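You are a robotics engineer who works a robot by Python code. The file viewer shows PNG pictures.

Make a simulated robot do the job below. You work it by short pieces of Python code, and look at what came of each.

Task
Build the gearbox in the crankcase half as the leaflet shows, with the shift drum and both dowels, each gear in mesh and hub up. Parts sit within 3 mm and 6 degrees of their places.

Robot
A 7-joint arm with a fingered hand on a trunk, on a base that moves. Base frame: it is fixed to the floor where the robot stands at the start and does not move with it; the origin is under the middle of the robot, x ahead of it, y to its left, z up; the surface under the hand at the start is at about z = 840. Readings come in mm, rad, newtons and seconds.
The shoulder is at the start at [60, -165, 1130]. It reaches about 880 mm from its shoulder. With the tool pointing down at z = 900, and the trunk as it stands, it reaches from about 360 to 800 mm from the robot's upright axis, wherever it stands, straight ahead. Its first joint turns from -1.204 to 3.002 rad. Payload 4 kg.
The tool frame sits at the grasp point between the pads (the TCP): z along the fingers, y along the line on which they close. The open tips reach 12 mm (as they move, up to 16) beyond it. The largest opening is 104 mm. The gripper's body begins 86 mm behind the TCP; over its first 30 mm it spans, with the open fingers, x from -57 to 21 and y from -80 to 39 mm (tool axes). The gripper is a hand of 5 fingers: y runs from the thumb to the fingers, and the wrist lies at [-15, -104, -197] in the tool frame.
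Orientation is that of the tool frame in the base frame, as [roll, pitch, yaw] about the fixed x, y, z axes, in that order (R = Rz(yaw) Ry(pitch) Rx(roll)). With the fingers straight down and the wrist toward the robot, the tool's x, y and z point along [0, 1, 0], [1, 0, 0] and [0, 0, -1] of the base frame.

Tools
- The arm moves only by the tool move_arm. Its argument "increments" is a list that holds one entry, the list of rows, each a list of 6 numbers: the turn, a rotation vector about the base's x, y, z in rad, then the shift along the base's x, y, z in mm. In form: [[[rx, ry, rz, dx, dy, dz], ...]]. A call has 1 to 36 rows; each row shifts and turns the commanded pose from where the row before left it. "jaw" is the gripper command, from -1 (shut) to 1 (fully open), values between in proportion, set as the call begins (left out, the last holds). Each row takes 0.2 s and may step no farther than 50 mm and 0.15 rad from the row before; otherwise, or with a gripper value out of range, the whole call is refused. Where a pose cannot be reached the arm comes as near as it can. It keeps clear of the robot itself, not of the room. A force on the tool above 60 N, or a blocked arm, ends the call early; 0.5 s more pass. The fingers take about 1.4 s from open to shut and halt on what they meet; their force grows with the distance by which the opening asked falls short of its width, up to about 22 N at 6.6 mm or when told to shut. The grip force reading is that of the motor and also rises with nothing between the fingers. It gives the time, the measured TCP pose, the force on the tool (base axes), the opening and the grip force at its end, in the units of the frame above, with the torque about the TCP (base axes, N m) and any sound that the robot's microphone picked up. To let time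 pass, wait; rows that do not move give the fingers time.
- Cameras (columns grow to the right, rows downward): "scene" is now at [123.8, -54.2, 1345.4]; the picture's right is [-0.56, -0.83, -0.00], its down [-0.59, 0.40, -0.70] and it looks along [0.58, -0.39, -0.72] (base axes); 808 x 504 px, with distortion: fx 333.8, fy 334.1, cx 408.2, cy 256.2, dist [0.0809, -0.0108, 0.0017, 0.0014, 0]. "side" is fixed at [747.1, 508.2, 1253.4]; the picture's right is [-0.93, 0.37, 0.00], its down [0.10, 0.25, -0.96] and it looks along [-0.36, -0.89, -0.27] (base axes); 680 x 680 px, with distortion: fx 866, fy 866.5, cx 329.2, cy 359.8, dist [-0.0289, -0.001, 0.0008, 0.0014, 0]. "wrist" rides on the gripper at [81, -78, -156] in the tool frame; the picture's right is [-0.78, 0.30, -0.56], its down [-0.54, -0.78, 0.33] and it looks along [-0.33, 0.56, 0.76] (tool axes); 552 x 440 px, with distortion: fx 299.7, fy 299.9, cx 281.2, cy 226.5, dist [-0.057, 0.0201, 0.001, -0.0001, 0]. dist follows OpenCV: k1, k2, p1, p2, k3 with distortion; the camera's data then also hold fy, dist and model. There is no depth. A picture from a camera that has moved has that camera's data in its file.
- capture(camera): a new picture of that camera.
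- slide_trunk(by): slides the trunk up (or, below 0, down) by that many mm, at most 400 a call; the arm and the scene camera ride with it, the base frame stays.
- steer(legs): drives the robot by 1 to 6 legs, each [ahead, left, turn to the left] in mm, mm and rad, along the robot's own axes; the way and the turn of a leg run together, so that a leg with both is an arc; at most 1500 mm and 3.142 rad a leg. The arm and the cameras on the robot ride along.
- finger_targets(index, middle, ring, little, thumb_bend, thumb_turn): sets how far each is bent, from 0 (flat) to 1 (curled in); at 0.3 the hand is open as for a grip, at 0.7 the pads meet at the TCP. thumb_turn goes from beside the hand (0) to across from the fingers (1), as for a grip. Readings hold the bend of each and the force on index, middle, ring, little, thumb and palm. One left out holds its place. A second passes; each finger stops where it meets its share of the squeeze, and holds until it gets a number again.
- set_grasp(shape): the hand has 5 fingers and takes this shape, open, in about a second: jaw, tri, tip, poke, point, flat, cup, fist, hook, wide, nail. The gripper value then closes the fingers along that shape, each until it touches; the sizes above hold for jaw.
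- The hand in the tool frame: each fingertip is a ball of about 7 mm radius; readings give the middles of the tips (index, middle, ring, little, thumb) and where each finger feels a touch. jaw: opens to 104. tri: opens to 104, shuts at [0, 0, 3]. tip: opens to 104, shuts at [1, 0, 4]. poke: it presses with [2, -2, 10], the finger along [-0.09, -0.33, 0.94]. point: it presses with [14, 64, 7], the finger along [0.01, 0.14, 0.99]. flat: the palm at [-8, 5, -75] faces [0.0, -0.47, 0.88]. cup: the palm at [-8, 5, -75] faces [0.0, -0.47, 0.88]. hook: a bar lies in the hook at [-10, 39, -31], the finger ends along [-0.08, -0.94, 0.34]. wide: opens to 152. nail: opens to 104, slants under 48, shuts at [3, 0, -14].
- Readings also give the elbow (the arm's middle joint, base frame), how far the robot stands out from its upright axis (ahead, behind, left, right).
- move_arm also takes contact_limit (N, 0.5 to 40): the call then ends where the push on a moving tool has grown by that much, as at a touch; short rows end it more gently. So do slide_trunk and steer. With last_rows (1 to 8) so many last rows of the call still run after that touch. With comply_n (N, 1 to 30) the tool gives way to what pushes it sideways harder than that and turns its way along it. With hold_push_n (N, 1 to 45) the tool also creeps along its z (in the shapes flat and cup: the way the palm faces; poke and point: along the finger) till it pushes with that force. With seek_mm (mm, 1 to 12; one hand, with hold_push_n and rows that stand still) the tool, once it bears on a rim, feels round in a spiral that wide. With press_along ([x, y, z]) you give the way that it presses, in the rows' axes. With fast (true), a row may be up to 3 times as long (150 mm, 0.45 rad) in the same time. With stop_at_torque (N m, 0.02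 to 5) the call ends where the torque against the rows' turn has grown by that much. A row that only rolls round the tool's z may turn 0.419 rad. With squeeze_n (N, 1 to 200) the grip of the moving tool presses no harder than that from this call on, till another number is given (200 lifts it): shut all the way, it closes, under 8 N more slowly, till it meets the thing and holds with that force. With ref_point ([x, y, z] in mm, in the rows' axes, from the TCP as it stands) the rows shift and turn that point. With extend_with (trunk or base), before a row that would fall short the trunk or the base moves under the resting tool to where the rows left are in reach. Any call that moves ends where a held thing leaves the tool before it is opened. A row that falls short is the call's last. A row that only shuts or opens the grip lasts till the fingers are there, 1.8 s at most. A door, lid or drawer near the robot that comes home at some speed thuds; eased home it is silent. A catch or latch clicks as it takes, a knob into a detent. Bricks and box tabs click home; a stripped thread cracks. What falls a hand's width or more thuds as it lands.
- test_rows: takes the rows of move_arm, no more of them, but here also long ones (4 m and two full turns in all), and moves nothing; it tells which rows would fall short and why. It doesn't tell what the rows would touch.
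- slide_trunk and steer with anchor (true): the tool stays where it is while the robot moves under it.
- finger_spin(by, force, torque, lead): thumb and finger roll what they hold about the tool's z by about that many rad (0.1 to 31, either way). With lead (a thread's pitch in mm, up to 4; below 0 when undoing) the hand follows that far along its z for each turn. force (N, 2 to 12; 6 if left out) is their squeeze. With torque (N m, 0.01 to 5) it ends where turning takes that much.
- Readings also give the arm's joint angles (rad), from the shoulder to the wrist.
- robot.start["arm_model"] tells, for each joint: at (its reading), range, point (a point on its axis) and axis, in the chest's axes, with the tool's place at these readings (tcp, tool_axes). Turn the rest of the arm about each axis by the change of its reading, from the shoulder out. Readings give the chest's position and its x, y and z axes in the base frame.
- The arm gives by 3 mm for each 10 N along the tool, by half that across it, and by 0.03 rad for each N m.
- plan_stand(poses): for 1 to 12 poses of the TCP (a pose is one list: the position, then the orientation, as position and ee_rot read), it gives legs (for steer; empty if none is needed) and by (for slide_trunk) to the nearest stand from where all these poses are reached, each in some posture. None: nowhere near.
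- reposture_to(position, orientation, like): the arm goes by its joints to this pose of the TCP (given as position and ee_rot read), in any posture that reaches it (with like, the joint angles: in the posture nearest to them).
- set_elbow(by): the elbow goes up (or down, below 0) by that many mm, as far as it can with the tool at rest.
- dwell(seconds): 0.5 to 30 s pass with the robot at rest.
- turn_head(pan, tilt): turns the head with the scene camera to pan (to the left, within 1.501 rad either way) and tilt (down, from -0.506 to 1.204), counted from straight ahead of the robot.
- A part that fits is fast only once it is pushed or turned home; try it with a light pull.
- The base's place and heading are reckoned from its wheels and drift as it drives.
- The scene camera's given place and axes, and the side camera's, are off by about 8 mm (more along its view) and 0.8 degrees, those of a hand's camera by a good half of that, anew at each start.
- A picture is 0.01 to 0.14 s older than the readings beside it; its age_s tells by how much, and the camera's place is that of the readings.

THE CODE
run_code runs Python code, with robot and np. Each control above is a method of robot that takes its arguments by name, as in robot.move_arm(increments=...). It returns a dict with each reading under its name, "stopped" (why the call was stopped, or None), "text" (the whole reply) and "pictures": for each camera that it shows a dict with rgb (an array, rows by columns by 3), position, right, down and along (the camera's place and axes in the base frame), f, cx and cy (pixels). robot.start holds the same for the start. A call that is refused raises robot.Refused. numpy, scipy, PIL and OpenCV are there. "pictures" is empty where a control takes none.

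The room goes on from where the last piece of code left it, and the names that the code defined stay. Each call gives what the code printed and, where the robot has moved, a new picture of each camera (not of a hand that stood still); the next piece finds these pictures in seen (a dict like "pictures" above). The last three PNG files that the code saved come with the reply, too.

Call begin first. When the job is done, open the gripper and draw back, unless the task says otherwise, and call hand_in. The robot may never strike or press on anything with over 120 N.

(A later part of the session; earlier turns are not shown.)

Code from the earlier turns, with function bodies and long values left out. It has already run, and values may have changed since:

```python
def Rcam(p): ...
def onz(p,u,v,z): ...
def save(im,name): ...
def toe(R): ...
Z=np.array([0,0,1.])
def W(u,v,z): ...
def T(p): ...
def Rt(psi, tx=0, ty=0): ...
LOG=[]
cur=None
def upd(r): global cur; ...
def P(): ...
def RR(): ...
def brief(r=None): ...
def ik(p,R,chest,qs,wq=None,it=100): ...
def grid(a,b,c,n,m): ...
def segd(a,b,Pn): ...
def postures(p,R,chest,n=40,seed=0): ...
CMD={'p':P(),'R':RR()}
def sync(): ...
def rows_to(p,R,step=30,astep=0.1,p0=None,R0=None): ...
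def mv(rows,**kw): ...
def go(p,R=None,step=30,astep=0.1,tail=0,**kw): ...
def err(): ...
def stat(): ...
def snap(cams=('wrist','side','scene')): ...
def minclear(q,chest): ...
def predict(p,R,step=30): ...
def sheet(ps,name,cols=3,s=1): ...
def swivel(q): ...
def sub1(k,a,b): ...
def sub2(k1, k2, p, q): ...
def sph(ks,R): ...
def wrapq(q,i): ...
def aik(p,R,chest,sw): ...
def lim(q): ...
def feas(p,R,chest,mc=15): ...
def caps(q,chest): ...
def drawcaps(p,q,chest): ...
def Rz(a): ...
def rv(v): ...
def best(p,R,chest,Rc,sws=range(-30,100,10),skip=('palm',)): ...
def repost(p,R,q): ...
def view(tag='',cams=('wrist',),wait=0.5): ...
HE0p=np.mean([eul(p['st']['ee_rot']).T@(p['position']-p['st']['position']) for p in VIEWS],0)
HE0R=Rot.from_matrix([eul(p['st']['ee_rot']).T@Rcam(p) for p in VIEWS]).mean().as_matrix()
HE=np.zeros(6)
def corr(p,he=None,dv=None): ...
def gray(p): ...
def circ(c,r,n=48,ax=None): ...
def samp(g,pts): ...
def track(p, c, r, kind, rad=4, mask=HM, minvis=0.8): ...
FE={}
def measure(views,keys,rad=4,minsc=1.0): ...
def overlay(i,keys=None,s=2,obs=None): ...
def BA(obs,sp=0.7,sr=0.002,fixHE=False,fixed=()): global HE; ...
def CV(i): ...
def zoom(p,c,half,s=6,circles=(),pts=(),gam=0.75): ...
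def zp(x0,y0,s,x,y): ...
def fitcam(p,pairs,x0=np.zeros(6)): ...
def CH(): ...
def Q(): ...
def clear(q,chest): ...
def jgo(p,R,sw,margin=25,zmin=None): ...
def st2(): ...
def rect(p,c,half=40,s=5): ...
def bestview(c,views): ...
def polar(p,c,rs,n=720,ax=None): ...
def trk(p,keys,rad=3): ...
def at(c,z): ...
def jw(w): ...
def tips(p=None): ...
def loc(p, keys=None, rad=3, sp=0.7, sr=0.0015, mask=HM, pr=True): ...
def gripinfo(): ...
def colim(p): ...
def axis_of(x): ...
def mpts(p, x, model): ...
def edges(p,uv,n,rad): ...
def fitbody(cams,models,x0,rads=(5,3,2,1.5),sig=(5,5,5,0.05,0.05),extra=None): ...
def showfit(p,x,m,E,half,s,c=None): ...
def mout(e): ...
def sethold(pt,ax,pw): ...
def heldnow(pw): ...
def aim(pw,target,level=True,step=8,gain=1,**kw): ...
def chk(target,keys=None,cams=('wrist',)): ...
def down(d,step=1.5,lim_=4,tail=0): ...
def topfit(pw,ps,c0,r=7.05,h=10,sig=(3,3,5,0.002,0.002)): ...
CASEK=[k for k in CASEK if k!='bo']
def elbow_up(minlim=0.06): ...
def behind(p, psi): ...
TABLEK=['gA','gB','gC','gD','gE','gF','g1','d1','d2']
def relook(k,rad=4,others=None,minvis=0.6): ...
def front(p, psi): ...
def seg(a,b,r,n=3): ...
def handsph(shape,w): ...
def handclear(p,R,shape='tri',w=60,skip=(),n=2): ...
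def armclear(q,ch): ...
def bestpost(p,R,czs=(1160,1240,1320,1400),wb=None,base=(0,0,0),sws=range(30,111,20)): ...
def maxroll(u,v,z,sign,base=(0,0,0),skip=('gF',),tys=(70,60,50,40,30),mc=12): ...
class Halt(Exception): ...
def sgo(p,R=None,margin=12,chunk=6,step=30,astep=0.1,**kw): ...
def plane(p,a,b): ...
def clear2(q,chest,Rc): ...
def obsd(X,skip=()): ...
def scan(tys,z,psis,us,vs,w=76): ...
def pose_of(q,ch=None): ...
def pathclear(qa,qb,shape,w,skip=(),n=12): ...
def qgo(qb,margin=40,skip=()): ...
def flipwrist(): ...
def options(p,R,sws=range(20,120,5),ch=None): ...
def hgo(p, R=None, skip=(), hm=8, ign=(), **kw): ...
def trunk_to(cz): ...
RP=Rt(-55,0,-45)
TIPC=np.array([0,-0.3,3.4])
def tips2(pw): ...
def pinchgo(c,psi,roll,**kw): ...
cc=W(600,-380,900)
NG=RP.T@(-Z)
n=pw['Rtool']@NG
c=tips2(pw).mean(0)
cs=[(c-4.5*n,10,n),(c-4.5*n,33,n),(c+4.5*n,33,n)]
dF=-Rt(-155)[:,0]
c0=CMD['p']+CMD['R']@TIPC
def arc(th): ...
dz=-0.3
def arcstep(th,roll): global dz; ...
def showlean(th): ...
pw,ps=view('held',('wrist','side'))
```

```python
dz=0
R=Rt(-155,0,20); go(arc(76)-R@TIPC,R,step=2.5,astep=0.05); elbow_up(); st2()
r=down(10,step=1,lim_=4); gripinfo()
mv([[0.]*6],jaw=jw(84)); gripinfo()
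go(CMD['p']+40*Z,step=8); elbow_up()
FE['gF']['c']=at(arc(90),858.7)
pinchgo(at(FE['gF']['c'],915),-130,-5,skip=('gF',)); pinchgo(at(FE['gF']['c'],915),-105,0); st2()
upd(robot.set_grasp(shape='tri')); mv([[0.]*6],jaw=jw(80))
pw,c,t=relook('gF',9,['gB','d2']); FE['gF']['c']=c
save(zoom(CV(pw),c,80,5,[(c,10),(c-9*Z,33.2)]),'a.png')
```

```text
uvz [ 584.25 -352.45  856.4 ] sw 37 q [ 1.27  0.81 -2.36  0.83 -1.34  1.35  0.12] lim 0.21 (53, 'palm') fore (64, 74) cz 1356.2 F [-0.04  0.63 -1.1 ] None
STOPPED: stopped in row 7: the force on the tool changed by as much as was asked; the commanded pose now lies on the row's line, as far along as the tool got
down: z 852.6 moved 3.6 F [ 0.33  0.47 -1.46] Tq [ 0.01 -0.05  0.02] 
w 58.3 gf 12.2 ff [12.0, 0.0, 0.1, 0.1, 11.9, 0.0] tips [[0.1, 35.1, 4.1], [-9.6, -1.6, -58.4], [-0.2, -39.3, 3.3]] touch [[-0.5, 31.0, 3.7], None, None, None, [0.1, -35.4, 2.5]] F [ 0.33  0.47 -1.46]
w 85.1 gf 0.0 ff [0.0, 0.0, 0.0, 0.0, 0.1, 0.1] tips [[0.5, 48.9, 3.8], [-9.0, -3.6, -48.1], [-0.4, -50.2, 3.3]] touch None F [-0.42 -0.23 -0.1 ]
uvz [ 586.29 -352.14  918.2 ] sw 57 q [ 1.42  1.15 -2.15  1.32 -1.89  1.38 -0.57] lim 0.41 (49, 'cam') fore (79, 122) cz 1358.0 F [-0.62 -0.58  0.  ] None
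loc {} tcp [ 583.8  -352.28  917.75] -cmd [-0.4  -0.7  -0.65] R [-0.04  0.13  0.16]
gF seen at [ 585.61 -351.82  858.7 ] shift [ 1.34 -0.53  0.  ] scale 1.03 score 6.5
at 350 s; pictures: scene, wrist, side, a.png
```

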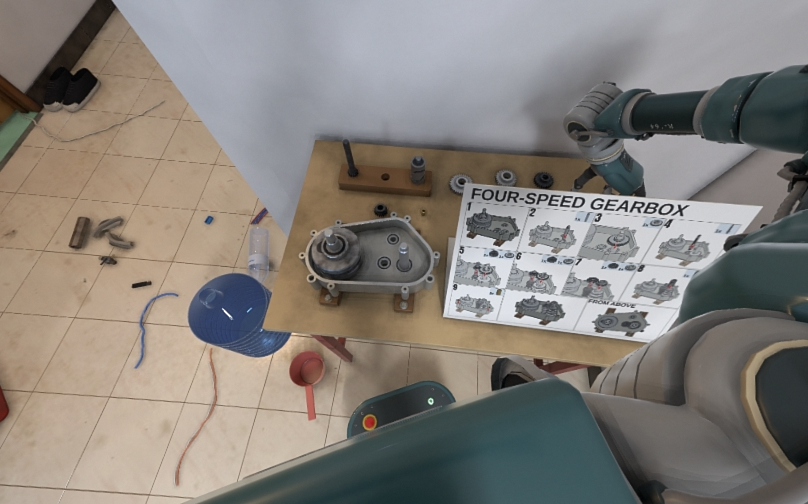

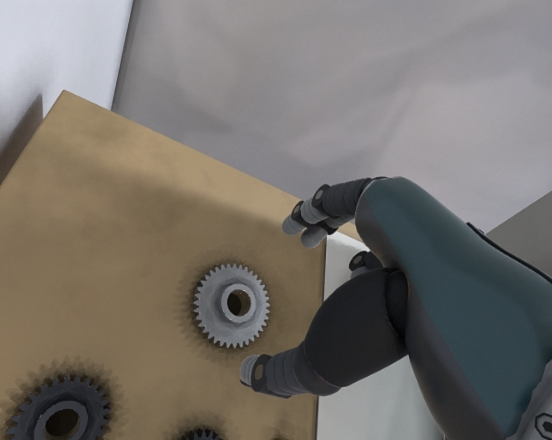

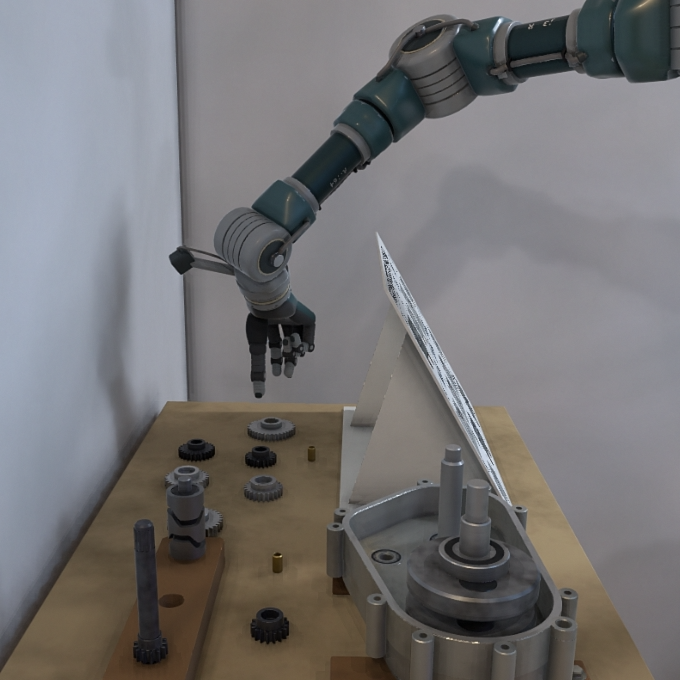

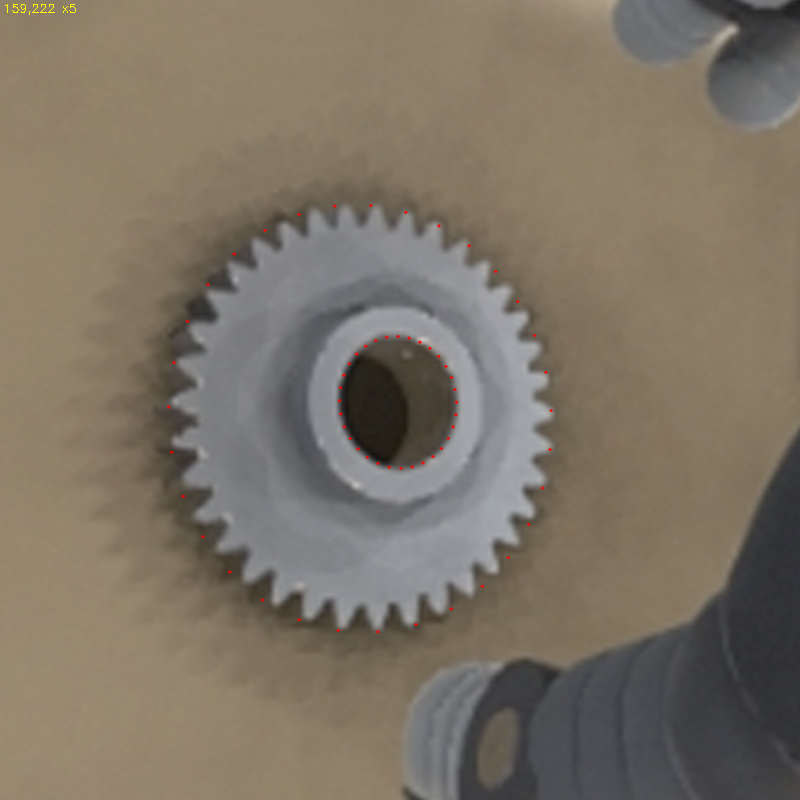

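```python
trunk_to(1395); elbow_up()
RG=Rt(-105,-1.2,0); gF=FE['gF']['c']
sgo(at(gF,880),RG,step=12,jaw=jw(76)); elbow_up(); st2()
pw,c,t=relook('gF',5,['gB','d2'])
go(CMD['p']+at(c-pw['tcp'],0)+(857-pw['tcp'][2])*Z,step=8)
pw,c,t=relook('gF',4,['gB','d2']); print('gear in tool',pw['Rtool'].T@(c-pw['tcp']))
go(CMD['p']+at(c-pw['tcp'],0))
r=down(9,step=0.7,lim_=3); gripinfo()
go(CMD['p']-0.7*Z,tail=3); gripinfo(); st2()
```

```text
uvz [ 587.91 -352.66  878.2 ] sw 42 q [ 1.3   0.95 -2.31  1.09 -1.74  1.16 -0.55] lim 0.25 (48, 'cam') fore (69, 120) cz 1394.6 F [-0.54 -0.01  0.7 ] None
loc {} tcp [ 585.53 -353.17  878.16] -cmd [-0.08 -1.36 -1.84] R [0.12 0.06 0.22]
gF seen at [ 585.48 -352.1   858.7 ] shift [-0.14 -0.28  0.  ] scale 1.03 score 5.9
loc {} tcp [ 585.41 -352.82  857.88] -cmd [-0.15 -2.07 -0.96] R [ 0.09 -0.    0.16]
gF seen at [ 585.82 -351.76  858.7 ] shift [0.21 0.05 0.  ] scale 1.03 score 5.2
gear in tool [ 0.13 -1.11 -0.85]
STOPPED: stopped in row 12: the force on the tool changed by as much as was asked; the commanded pose now lies on the row's line, as far along as the tool got
down: z 852.1 moved 6.7 F [ 0.22 -0.6   2.06] Tq [ 0.11 -0.02 -0.04] 
w 79.7 gf 0.1 ff [0.0, 0.1, 0.0, 0.0, 2.7, 0.0] tips [[9.5, 44.9, 4.1], [-10.0, 45.3, 4.1], [0.1, -46.3, 3.6]] touch [None, None, None, None, [4.6, -51.0, 11.0]] F [ 0.22 -0.6   2.06]
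w 76.8 gf 0.1 ff [0.0, 0.1, 0.0, 0.0, 2.3, 0.1] tips [[9.5, 44.9, 4.1], [-10.0, 45.3, 4.1], [-0.2, -46.3, 2.8]] touch [None, None, None, None, [3.6, -51.6, 11.8]] F [ 0.45 -0.87  2.29]
uvz [ 587.32 -350.2   851.6 ] sw 44 q [ 1.18  0.92 -2.2   0.99 -1.76  1.15 -0.57] lim 0.37 (46, 'cam') fore (53, 118) cz 1393.6 F [ 0.14 -1.13  2.4 ] None
at 360 s; pictures: scene, wrist, side
```

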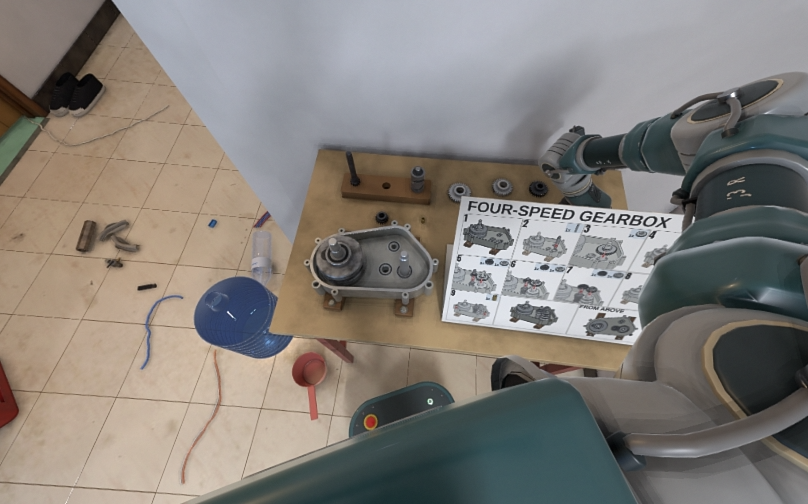

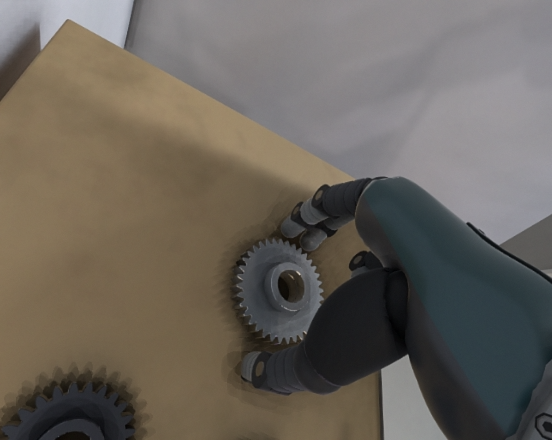

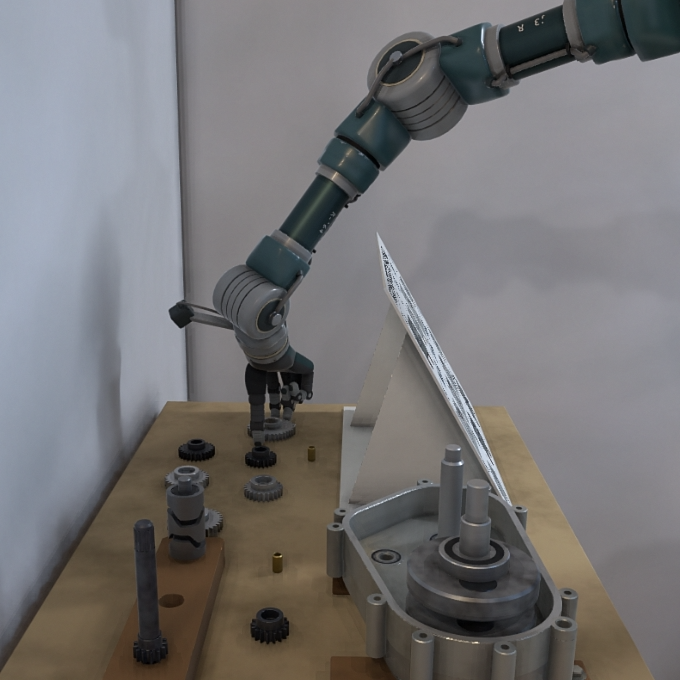

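```python
go(CMD['p']-0.3*Z,Rt(-105,-0.5,0),tail=3); gripinfo()
def inhand(r=10.1,zt=-6.5,pr=True):
    pw=view('inhand',wait=0); pc=CV(pw); Rtool=Rcam(pc)@rv(HE[:3]).T@HE0R.T; tcp=pc['position']-Rtool@(HE0p+HE0R@HE[3:])
    t=track(pc,tcp+Rtool@np.array([0,0,zt]),r,'hole',6,mask=None)
    if pr: print('  t',cur['time'],'bore px',t[0],'scale',round(t[1],3),'w',cur['grip_width'],[cur['touch'][i] for i in (0,1,4)] if cur.get('touch') else None)
    return t
r=mv([[0.]*6],jaw=-1,squeeze_n=10); r=mv([[0.]*6]*2); gripinfo(); inhand()
go(CMD['p']+7*Z,step=2,tail=2); gripinfo(); inhand()
for k in range(3):
    upd(robot.dwell(seconds=3)); inhand()
for k in range(3):
    mv([[0,0,0,0,0,14.],[0,0,0,0,0,-14.]]*2); inhand()
st2()
```

```text
w 76.8 gf 0.2 ff [0.0, 0.4, 0.0, 0.0, 2.7, 0.0] tips [[9.5, 44.9, 4.1], [-10.0, 45.3, 4.1], [-0.2, -46.3, 2.8]] touch [None, [-13.1, 45.9, 12.0], None, None, [4.1, -52.0, 11.3]] F [ 0.27 -0.81  2.96]
w 64.2 gf 0.0 ff [0.0, 0.1, 0.0, 0.0, 4.2, 0.0] tips [[8.8, 41.3, 3.6], [-8.9, 40.6, 4.5], [0.1, -38.2, 3.4]] touch [None, None, None, None, [2.9, -42.4, 11.1]] F [0.3  1.55 3.74]
  t 362.5 bore px [291.4  286.21] scale 0.981 w 64.2 [None, None, [2.9, -42.4, 11.1]]
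w 59.9 gf 9.9 ff [4.3, 4.4, 0.1, 0.1, 9.2, 0.1] tips [[9.3, 38.6, 3.9], [-9.1, 38.9, 4.4], [-0.2, -36.4, 2.7]] touch [[7.6, 33.6, 4.4], [-8.4, 33.8, 4.4], None, None, [-0.2, -30.0, 3.5]] F [ 0.07 -0.23 -2.32]
  t 364.0 bore px [290.79 285.76] scale 0.984 w 59.9 [[7.6, 33.6, 4.4], [-8.4, 33.8, 4.4], [-0.2, -30.0, 3.5]]
  t 367.0 bore px [291.12 285.6 ] scale 0.975 w 59.7 [[7.1, 33.8, 4.6], [-9.3, 34.2, 4.4], [0.4, -29.2, 2.7]]
  t 370.0 bore px [291.12 285.62] scale 0.975 w 59.7 [[7.1, 33.3, 4.0], [-9.2, 34.0, 3.8], [0.0, -29.7, 3.3]]
  t 373.0 bore px [291.12 285.61] scale 0.975 w 59.7 [[6.6, 34.3, 3.8], [-8.6, 34.2, 3.8], [0.2, -30.3, 3.0]]
  t 374.2 bore px [291.12 285.6 ] scale 0.976 w 59.7 [[7.0, 34.0, 3.6], [-9.3, 33.7, 4.8], [0.1, -29.7, 3.2]]
  t 375.5 bore px [291.14 285.62] scale 0.977 w 59.7 [[7.2, 33.3, 3.6], [-8.6, 33.7, 3.7], [-0.1, -30.2, 3.0]]
  t 376.7 bore px [291.14 285.63] scale 0.975 w 59.7 [[7.2, 33.8, 3.8], [-9.3, 34.8, 4.4], [0.3, -30.8, 2.7]]
uvz [ 585.9  -351.22  859.1 ] sw 45 q [ 1.18  0.94 -2.18  1.02 -1.78  1.18 -0.57] lim 0.39 (47, 'cam') fore (55, 119) cz 1393.2 F [-0.72 -0.62 -1.6 ] None
at 377 s; pictures: scene, wrist, side
```

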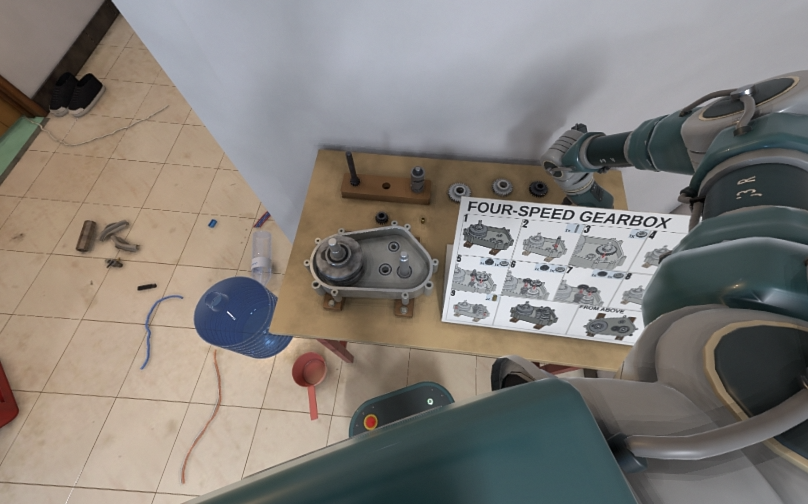

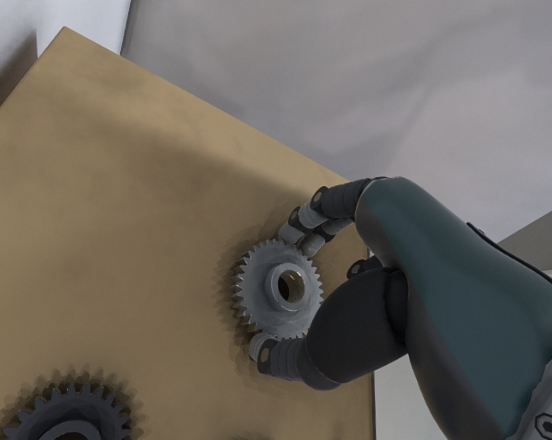

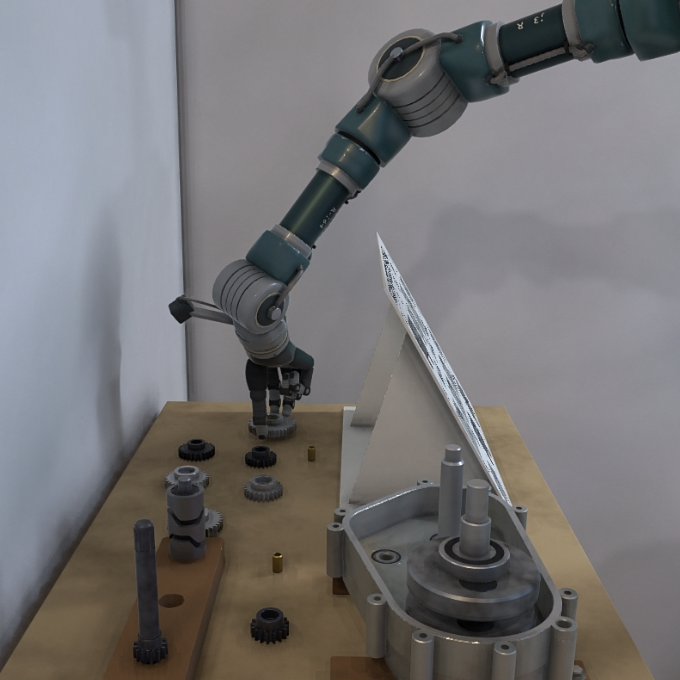

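```python
def held_ok():
    if cur['gripper_force']<3 or cur['finger forces'][4]<2: raise Halt('grip lost')
def carry(way,step=15):
    for (u,v,z,psi) in way:
        hgo(W(u,v,z),Rt(psi),step=step,astep=0.08,ign=('table',)); held_ok()
        if clear(Q(),CH())['fore'][0]<70: elbow_up()
for psi in (0,-20):
    print(psi,[[(o[0],o[1],o[2][0]) for o in options(W(394,54,z),Rt(psi),range(60,101,10))] for z in (1010,910)])
carry([(600,-350,893,-105),(600,-200,893,-100),(595,-60,895,-90)]); inhand(); st2()
carry([(555,-10,905,-85),(545,40,960,-70),(520,70,1020,-40),(470,75,1020,-20)]); inhand(); st2()
carry([(393.5,54.4,1015,-20)]); inhand(); st2()
pw,ps=view('held',('wrist','side')); loc(pw,CASEK)
c=pw['tcp']+6*Z
sheet([zoom(CV(pw),c,80,5,[(c,10.1),(c-9*Z,33.2)]),zoom(CV(ps),c-10*Z,66,6,[(c,10.1),(c-9*Z,33.2),(c-18*Z,33.2)])],'a.png',cols=2)
```

```text
0 [[(60, 0.15, 36), (70, 0.2, 36), (80, 0.18, 36), (90, 0.11, 36), (100, 0.02, 36)], [(60, 0.09, 32), (70, 0.06, 32)]]
-20 [[(60, 0.19, 33), (70, 0.27, 33), (80, 0.24, 33), (90, 0.14, 33), (100, 0.06, 33)], [(60, 0.11, 30), (70, 0.25, 30), (80, 0.24, 30), (90, 0.14, 30), (100, 0.03, 30)]]
  t 384.2 bore px [290.9  286.07] scale 0.989 w 59.5 [[7.2, 33.9, 4.1], [-8.8, 34.5, 4.3], [-0.2, -29.9, 4.4]]
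uvz [594.62 -58.94 897.1 ] sw 44 q [ 1.44  0.4  -2.45  1.15 -1.55  1.27 -0.34] lim 0.11 (58, 'cam') fore (81, 139) cz 1398.8 F [ 0.39  0.38 -3.  ] None
STOPPED: stopped in row 5: the held thing left the tool; the commanded pose is now the measured one
Traceback (most recent call last):
  File "code64", line 11, in <module>
    carry([(555,-10,905,-85),(545,40,960,-70),(520,70,1020,-40),(470,75,1020,-20)]); inhand(); st2()
    ~~~~~^^^^^^^^^^^^^^^^^^^^^^^^^^^^^^^^^^^^^^^^^^^^^^^^^^^^^^^^^^^^^^^^^^^^^^^^^^
  File "code64", line 6, in carry
    hgo(W(u,v,z),Rt(psi),step=step,astep=0.08,ign=('table',)); held_ok()
    ~~~^^^^^^^^^^^^^^^^^^^^^^^^^^^^^^^^^^^^^^^^^^^^^^^^^^^^^^
  File "code55", line 15, in hgo
    return sgo(p,R,**kw)
  File "code49", line 10, in sgo
    if r['stopped']: raise Halt(r['stopped'])
                     ^^^^^^^^^^^^^^^^^^^^^^^^
Halt: stopped in row 5: the held thing left the tool; the commanded pose is now the measured one
at 388 s; pictures: scene, wrist, side
```

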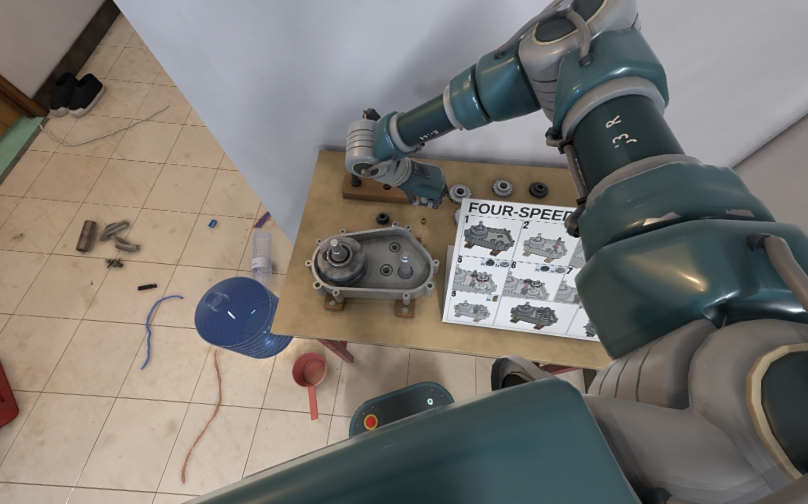

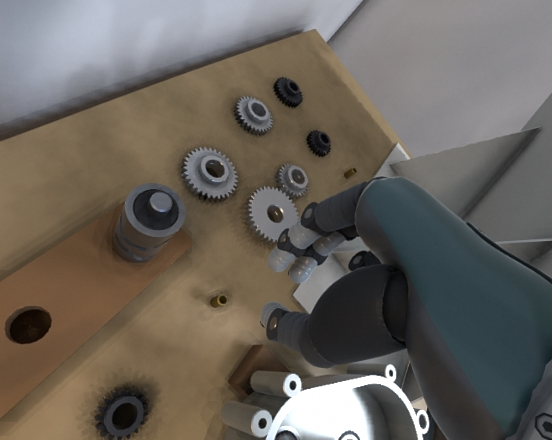

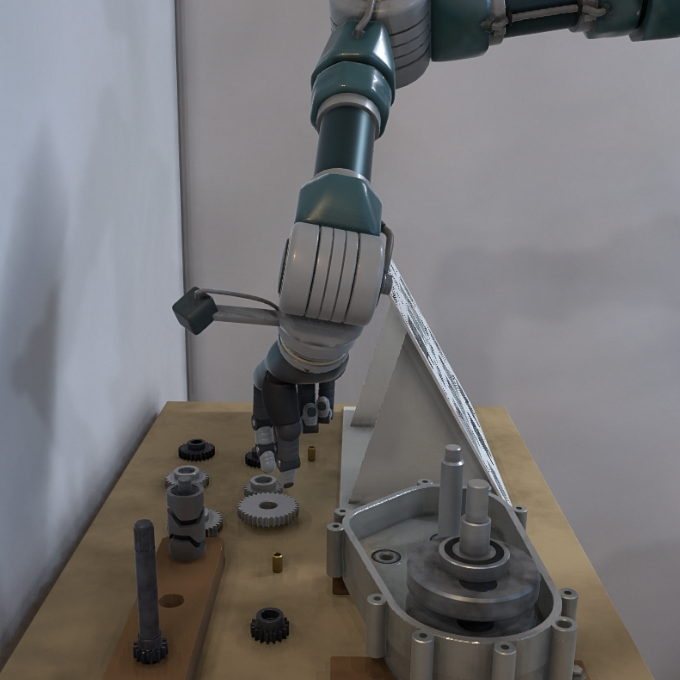

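```python
for s in LOG:
    if 376<s['time']:
        print(s['time'],T(s['position']).round(),s['grip_width'],[s['finger forces'][i] for i in (0,1,4)],[s['fingertips'][i] for i in (0,1,4)],s.get('touch'),[l for l in s['text'].split('\n') if 'sound' in l or 'thud' in l])
pw,ps=view('look',('wrist','side')); loc(pw,['gA','gB','d1','s4','s5','g1'])
FE['gF']['c']=onz(CV(pw),276,213,858.7); print(T(FE['gF']['c']))
sheet([zoom(CV(pw),FE['gF']['c'],90,5,[(FE[k]['c'],FE[k]['r']) for k in TABLEK]),zoom(CV(ps),FE['gF']['c'],75,6,[(FE[k]['c'],FE[k]['r']) for k in TABLEK])],'a.png',cols=2)
```

```text
376.7 [ 586. -351.  859.] 59.7 [4.5, 4.8, 10.1] [[9.3, 38.6, 3.9], [-9.1, 38.9, 4.4], [0.3, -34.8, 3.1]] [[7.2, 33.8, 3.8], [-9.3, 34.8, 4.4], None, None, [0.3, -30.8, 2.7]] []
377.7 [ 601. -351.  894.] 59.5 [4.6, 4.8, 10.0] [[9.3, 38.6, 3.9], [-9.1, 38.9, 4.4], [0.3, -34.8, 3.1]] [[7.4, 34.0, 4.2], [-8.8, 34.4, 4.2], None, None, [0.3, -30.9, 3.7]] []
379.5 [ 600. -262.  894.] 59.5 [4.5, 4.8, 10.0] [[9.3, 38.6, 3.9], [-9.1, 38.9, 4.4], [0.3, -34.8, 3.1]] [[7.2, 34.0, 3.8], [-9.3, 35.4, 4.6], None, None, [0.2, -29.5, 2.9]] []
380.8 [ 599. -200.  893.] 59.5 [4.4, 4.8, 10.1] [[9.3, 38.6, 3.9], [-9.1, 38.9, 4.4], [0.3, -34.8, 3.1]] [[7.2, 33.4, 4.5], [-9.0, 35.3, 3.8], None, None, [0.7, -30.0, 2.5]] []
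383.2 [595. -61. 896.] 59.5 [4.5, 4.9, 10.0] [[9.3, 38.6, 3.9], [-9.1, 38.9, 4.4], [0.3, -34.8, 3.1]] [[7.3, 33.4, 3.8], [-9.5, 35.4, 4.0], None, None, [-0.1, -29.4, 2.7]] []
384.2 [595. -59. 897.] 59.5 [4.4, 4.7, 9.8] [[9.3, 38.6, 3.9], [-9.1, 38.9, 4.4], [0.3, -34.8, 3.1]] [[7.2, 33.9, 4.1], [-8.8, 34.5, 4.3], None, None, [-0.2, -29.9, 4.4]] []
385.6 [556. -11. 906.] 59.4 [4.4, 4.7, 9.2] [[9.3, 38.6, 3.9], [-9.1, 38.9, 4.4], [0.3, -34.8, 3.1]] [[7.0, 34.1, 4.1], [-9.2, 35.1, 4.5], None, None, [-0.1, -29.7, 4.1]] []
387.1 [548.  27. 950.] 29.8 [0.0, 0.0, 0.0] [[8.6, 24.1, 4.6], [-8.9, 26.0, 4.0], [-0.2, -20.8, 2.8]] None []
loc {'gA': 0.06, 'gB': 0.03, 's4': 0.05, 's5': 0.02, 'g1': 0.01} tcp [546.45  28.24 949.58] -cmd [-1.39  1.67 -0.82] R [-0.04  0.15  0.05]
[568.72 -86.2  858.7 ]
at 389 s; pictures: scene, wrist, side, a.png
```

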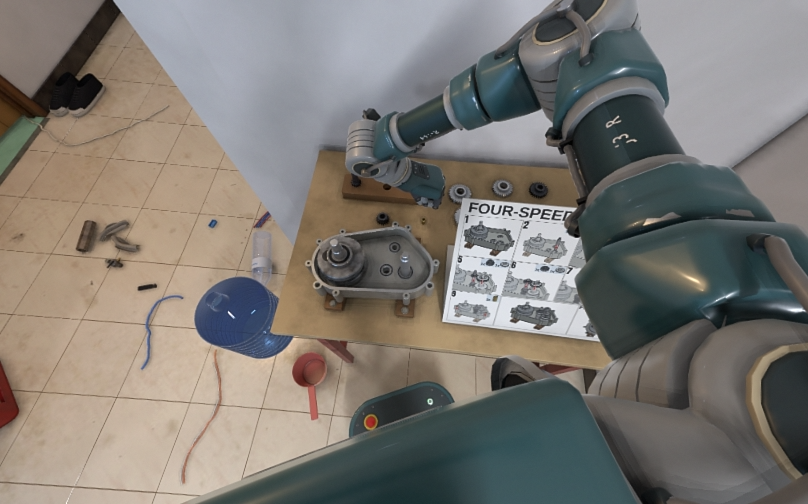

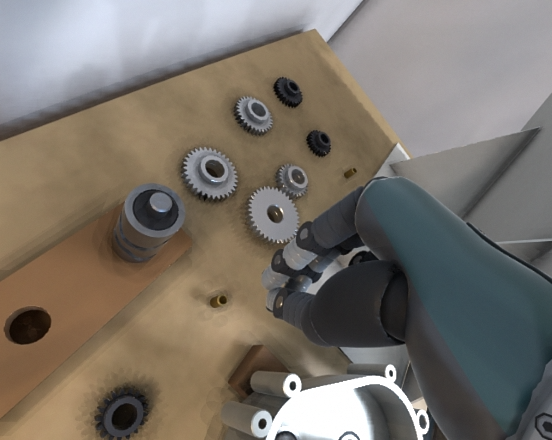

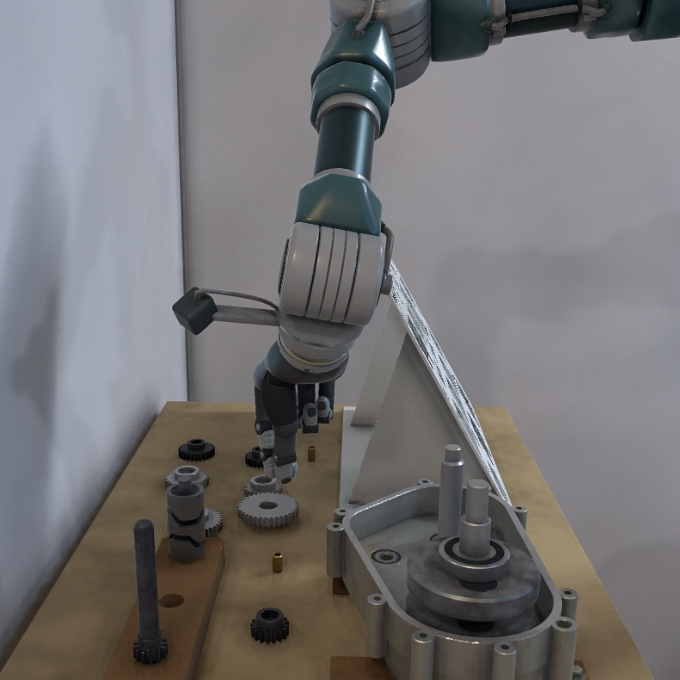

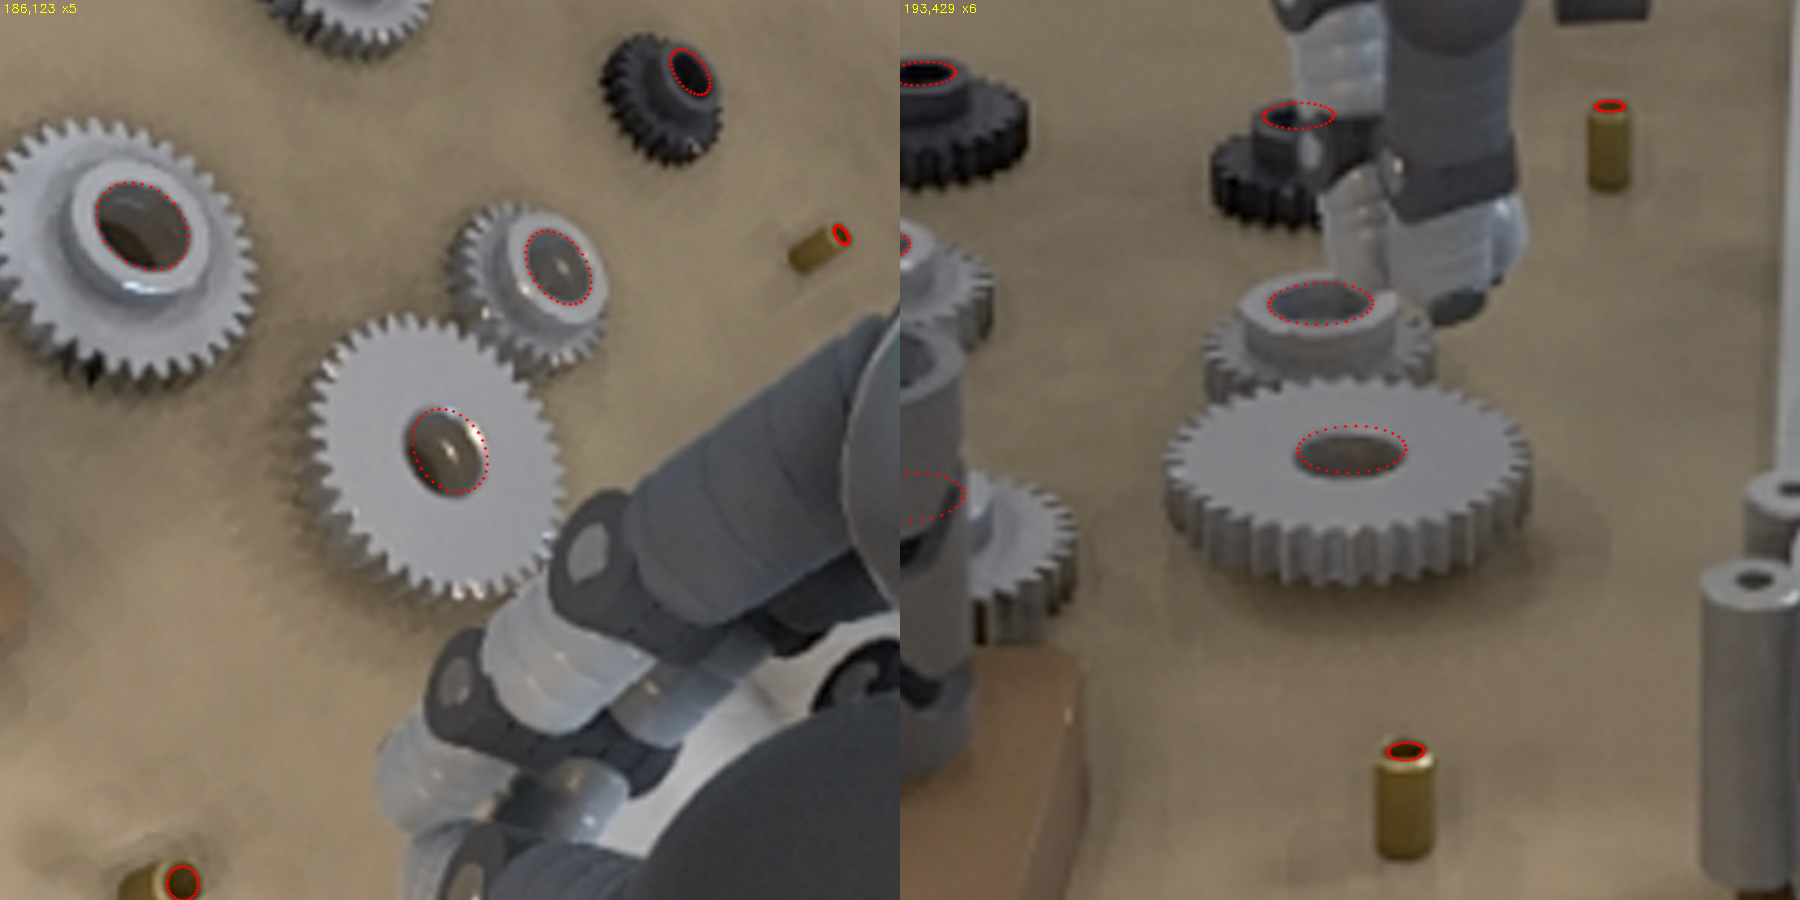

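```python
def shut(n,maxit=6):
    mv([[0.]*6],jaw=-1,squeeze_n=n)
    for k in range(maxit):
        mv([[0.]*6]*3)
        if cur['gripper_force']>0.8*n: break
    gripinfo()
def hover_pick(k,psi,w,zhov=885,others=None,tx=0):
    c=FE[k]['c']; R=Rt(psi,tx,0)
    hgo(at(c,max(zhov,905)),R,jaw=jw(w),skip=(k,)); elbow_up()
    pw,c,t=relook(k,6,others); FE[k]['c']=c
    go(CMD['p']+at(c-pw['tcp'],0)+(c[2]+18-pw['tcp'][2])*Z,step=10); elbow_up(); st2()
    pw,c,t=relook(k,4,others); FE[k]['c']=c
    return pw,c
mv([[0.]*6],jaw=jw(76))
hgo(W(580,-40,950),Rt(-100))
print(handclear(at(FE['gF']['c'],857.5),Rt(-125),'tri',76,n=5))
pw,c=hover_pick('gF',-125,76,others=['gA','gB','gC'])
go(CMD['p']+at(c-pw['tcp'],0)+(866-pw['tcp'][2])*Z,step=8)
r=down(8.5,step=2,lim_=2.5); st2()
pw,c,t=relook('gF',4,['gA','gB']); print('gear in tool',pw['Rtool'].T@(c-pw['tcp']))
shut(12)
go(CMD['p']+30*Z,step=5,tail=3); gripinfo(); st2()
```

```text
[(7, 'gC', 0), (13, 'gA', 14), (13, 'table', 0), (39, 'leaf', 7), (49, 'rack', 15)]
loc {'gA': 0.06, 'gB': 0.13, 'gC': 0.14} tcp [565.71 -84.61 903.44] -cmd [-3.01  1.58 -1.56] R [0.07 0.31 0.44]
gF seen at [569.74 -84.89 858.7 ] shift [1.03 1.3  0.  ] scale 1.03 score 6.0
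uvz [571.05 -84.61 876.5 ] sw 40 q [ 1.35  0.4  -2.46  0.92 -1.16  1.33 -0.14] lim 0.11 (49, 'cam') fore (85, 100) cz 1399.6 F [-0.02 -0.22  0.  ] None
loc {'gA': 0.09, 'gB': 0.11, 'gC': 0.17} tcp [570.17 -84.78 876.12] -cmd [-2.58  1.69 -2.14] R [0.16 0.26 0.45]
gF seen at [569.78 -84.93 858.7 ] shift [ 0.03 -0.03  0.  ] scale 1.03 score 5.9
down: z 858.3 moved 9.8 F [-0.05 -0.11 -0.32] Tq [-0.02 -0.01 -0.03] 
uvz [571.96 -84.99 858.3 ] sw 52 q [ 1.23  0.43 -2.22  0.84 -1.36  1.42 -0.14] lim 0.34 (48, 'palm') fore (67, 100) cz 1399.4 F [-0.48  0.89 -0.7 ] None
loc {'gA': 0.01, 'gB': 0.01} tcp [570.04 -86.02 858.11] -cmd [-2.32  0.6  -1.53] R [0.05 0.18 0.54]
gF seen at [569.85 -84.96 858.7 ] shift [ 0.07 -0.03  0.  ] scale 1.02 score 5.5
gear in tool [-0.77 -0.77 -0.59]
w 58.0 gf 12.3 ff [5.4, 5.8, 0.0, 0.0, 11.1, 0.1] tips [[8.8, 34.0, 3.8], [-7.5, 35.9, 4.5], [-0.1, -39.1, 3.0]] touch [[8.6, 29.6, 4.2], [-8.0, 31.1, 4.4], None, None, [-0.8, -33.0, 3.3]] F [ 0.13 -0.36 -0.12]
w 58.0 gf 12.1 ff [5.5, 5.7, 0.0, 0.0, 11.4, 0.1] tips [[8.8, 34.0, 3.8], [-7.5, 35.9, 4.5], [-0.1, -39.1, 3.0]] touch [[7.9, 30.6, 3.8], [-7.4, 30.5, 4.2], None, None, [-1.2, -34.8, 3.0]] F [-0.03 -0.02 -2.02]
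uvz [571.48 -84.86 888.  ] sw 58 q [ 1.27  0.51 -2.14  0.96 -1.44  1.48 -0.09] lim 0.43 (47, 'cam') fore (85, 98) cz 1399.5 F [-0.04  0.63 -2.1 ] None
at 404 s; pictures: scene, wrist, side
```

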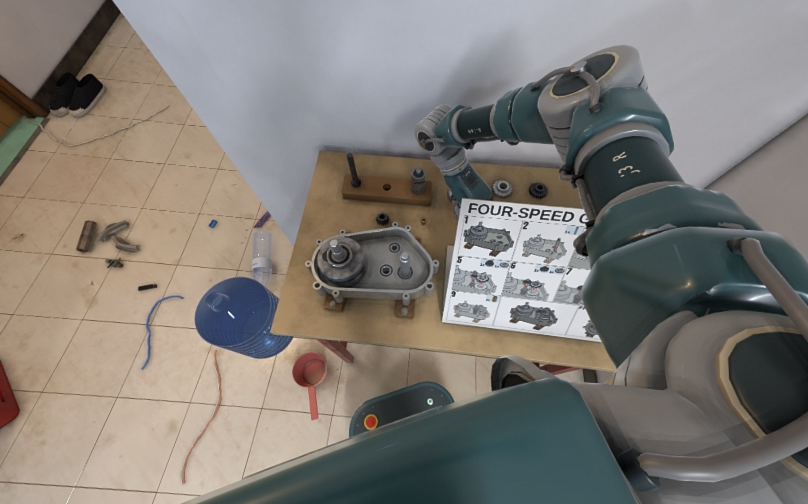

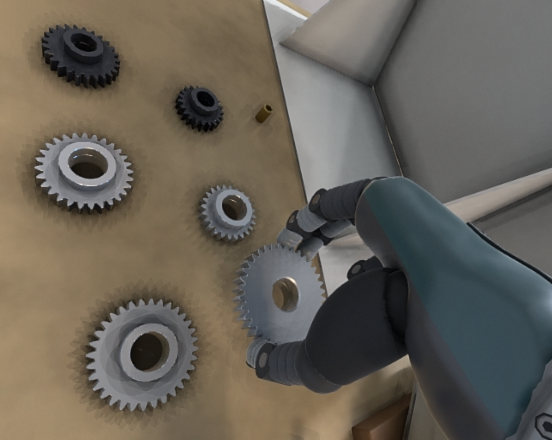

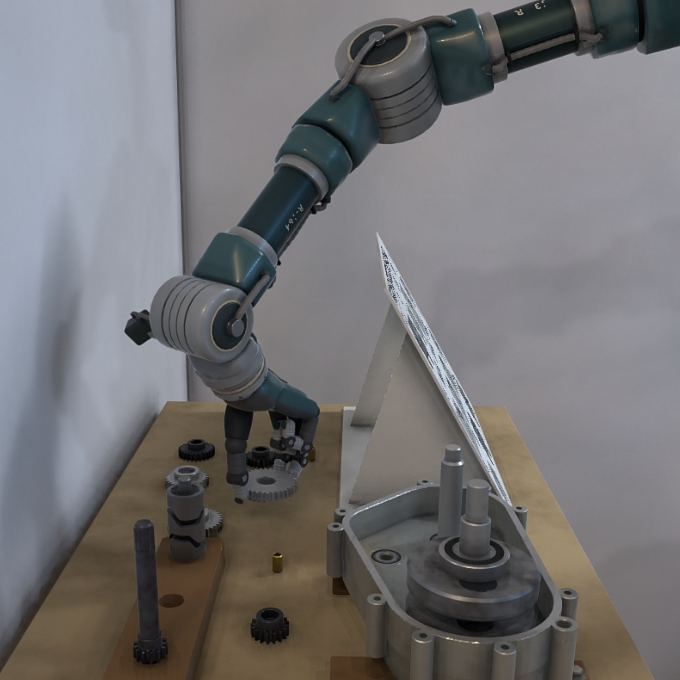

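```python
inhand(zt=0)
carry([(590,-120,892,-110),(600,-250,892,-100)]); inhand(zt=0)
carry([(600,-380,892,-92)]); inhand(zt=0)
sgo(W(600,-380,865),step=8); elbow_up(); st2()
r=down(12,step=1,lim_=3); st2()
mv([[0.]*6],jaw=jw(80)); mv([[0.]*6]*2)
sgo(at(CMD['p'],905),step=10)
FE['gF']['c']=W(600,-378,858.7)
pw,c,t=relook('gF',6,['gB','d2']); FE['gF']['c']=c
sgo(at(CMD['p'],940)); upd(robot.set_grasp(shape='tip')); mv([[0.]*6],jaw=jw(84))
trunk_to(1355); elbow_up()
gF=FE['gF']['c']
pinchgo(at(gF,935),-75,25); elbow_up(); pinchgo(at(gF,900),-55,45); elbow_up()
pinchgo(at(gF,868),-55,45,step=10); elbow_up(); st2()
pinchgo(at(gF,854),-55,45,step=4,ign=('table',),contact_limit=3); st2()
pw,ps=view('look',('wrist','side')); loc(pw,['gB'])
cs=[(gF,10),(gF,33.2),(gF-9*Z,33.2)]
print(T(tips2(pw)),T(tips2(pw).mean(0)-gF))
sheet([zoom(CV(pw),gF,(80,100),4,cs,tips2(pw)),zoom(CV(ps),gF,50,8,cs,tips2(pw))],'a.png',cols=2)
```

```text
t 404.2 bore px [285.22 293.91] scale 0.999 w 58.0 [[7.9, 30.6, 3.8], [-7.4, 30.5, 4.2], [-1.2, -34.8, 3.0]]
  t 408.4 bore px [285.39 294.35] scale 0.985 w 57.5 [[7.8, 30.0, 3.9], [-7.3, 31.2, 3.2], [-1.0, -34.4, 2.8]]
  t 412.2 bore px [284.52 294.2 ] scale 0.992 w 57.1 [[7.9, 30.7, 4.2], [-6.9, 30.9, 4.6], [-0.1, -34.1, 3.1]]
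uvz [ 599.52 -378.59  861.6 ] sw 34 q [ 1.28  0.95 -2.42  1.05 -1.79  0.96 -0.68] lim 0.15 (50, 'cam') fore (58, 131) cz 1397.6 F [ 0.62 -0.18 -2.2 ] None
STOPPED: stopped in row 8: the force on the tool changed by as much as was asked; the commanded pose now lies on the row's line, as far along as the tool got
down: z 857.4 moved 7.6 F [-0.13  0.68 -0.67] Tq [0. 0. 0.] 
uvz [ 599.7  -377.22  857.4 ] sw 43 q [ 1.16  0.99 -2.17  1.03 -1.91  1.03 -0.72] lim 0.39 (48, 'fore') fore (48, 132) cz 1399.7 F [ 0.23  0.75 -1.2 ] None
loc {} tcp [ 599.45 -377.9   905.13] -cmd [-0.55  2.1   0.13] R [ 0.16 -0.05 -0.02]
gF seen at [ 597.91 -374.45  858.7 ] shift [-2.09  3.55  0.  ] scale 1.03 score 5.9
uvz [ 599.6  -373.04  872.7 ] sw 39 q [ 1.22  0.76 -2.31  0.79 -1.85  1.34 -1.72] lim 0.26 (42, 'cam') fore (55, 74) cz 1358.3 F [-0.62 -0.58 -0.2 ] None
uvz [ 600.59 -371.    856.8 ] sw 44 q [ 1.13  0.74 -2.17  0.7  -1.92  1.35 -1.75] lim 0.39 (39, 'fore') fore (39, 74) cz 1359.1 F [-0.03 -0.98 -0.7 ] None
loc {} tcp [ 598.89 -371.94  857.79] -cmd [-1.17  1.38  1.39] R [0.37 0.21 0.38]
[[ 624.65 -413.83  853.89]
 [ 567.8  -332.67  856.11]] [-1.69  1.19 -3.7 ]
at 435 s; pictures: scene, wrist, side, a.png
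```

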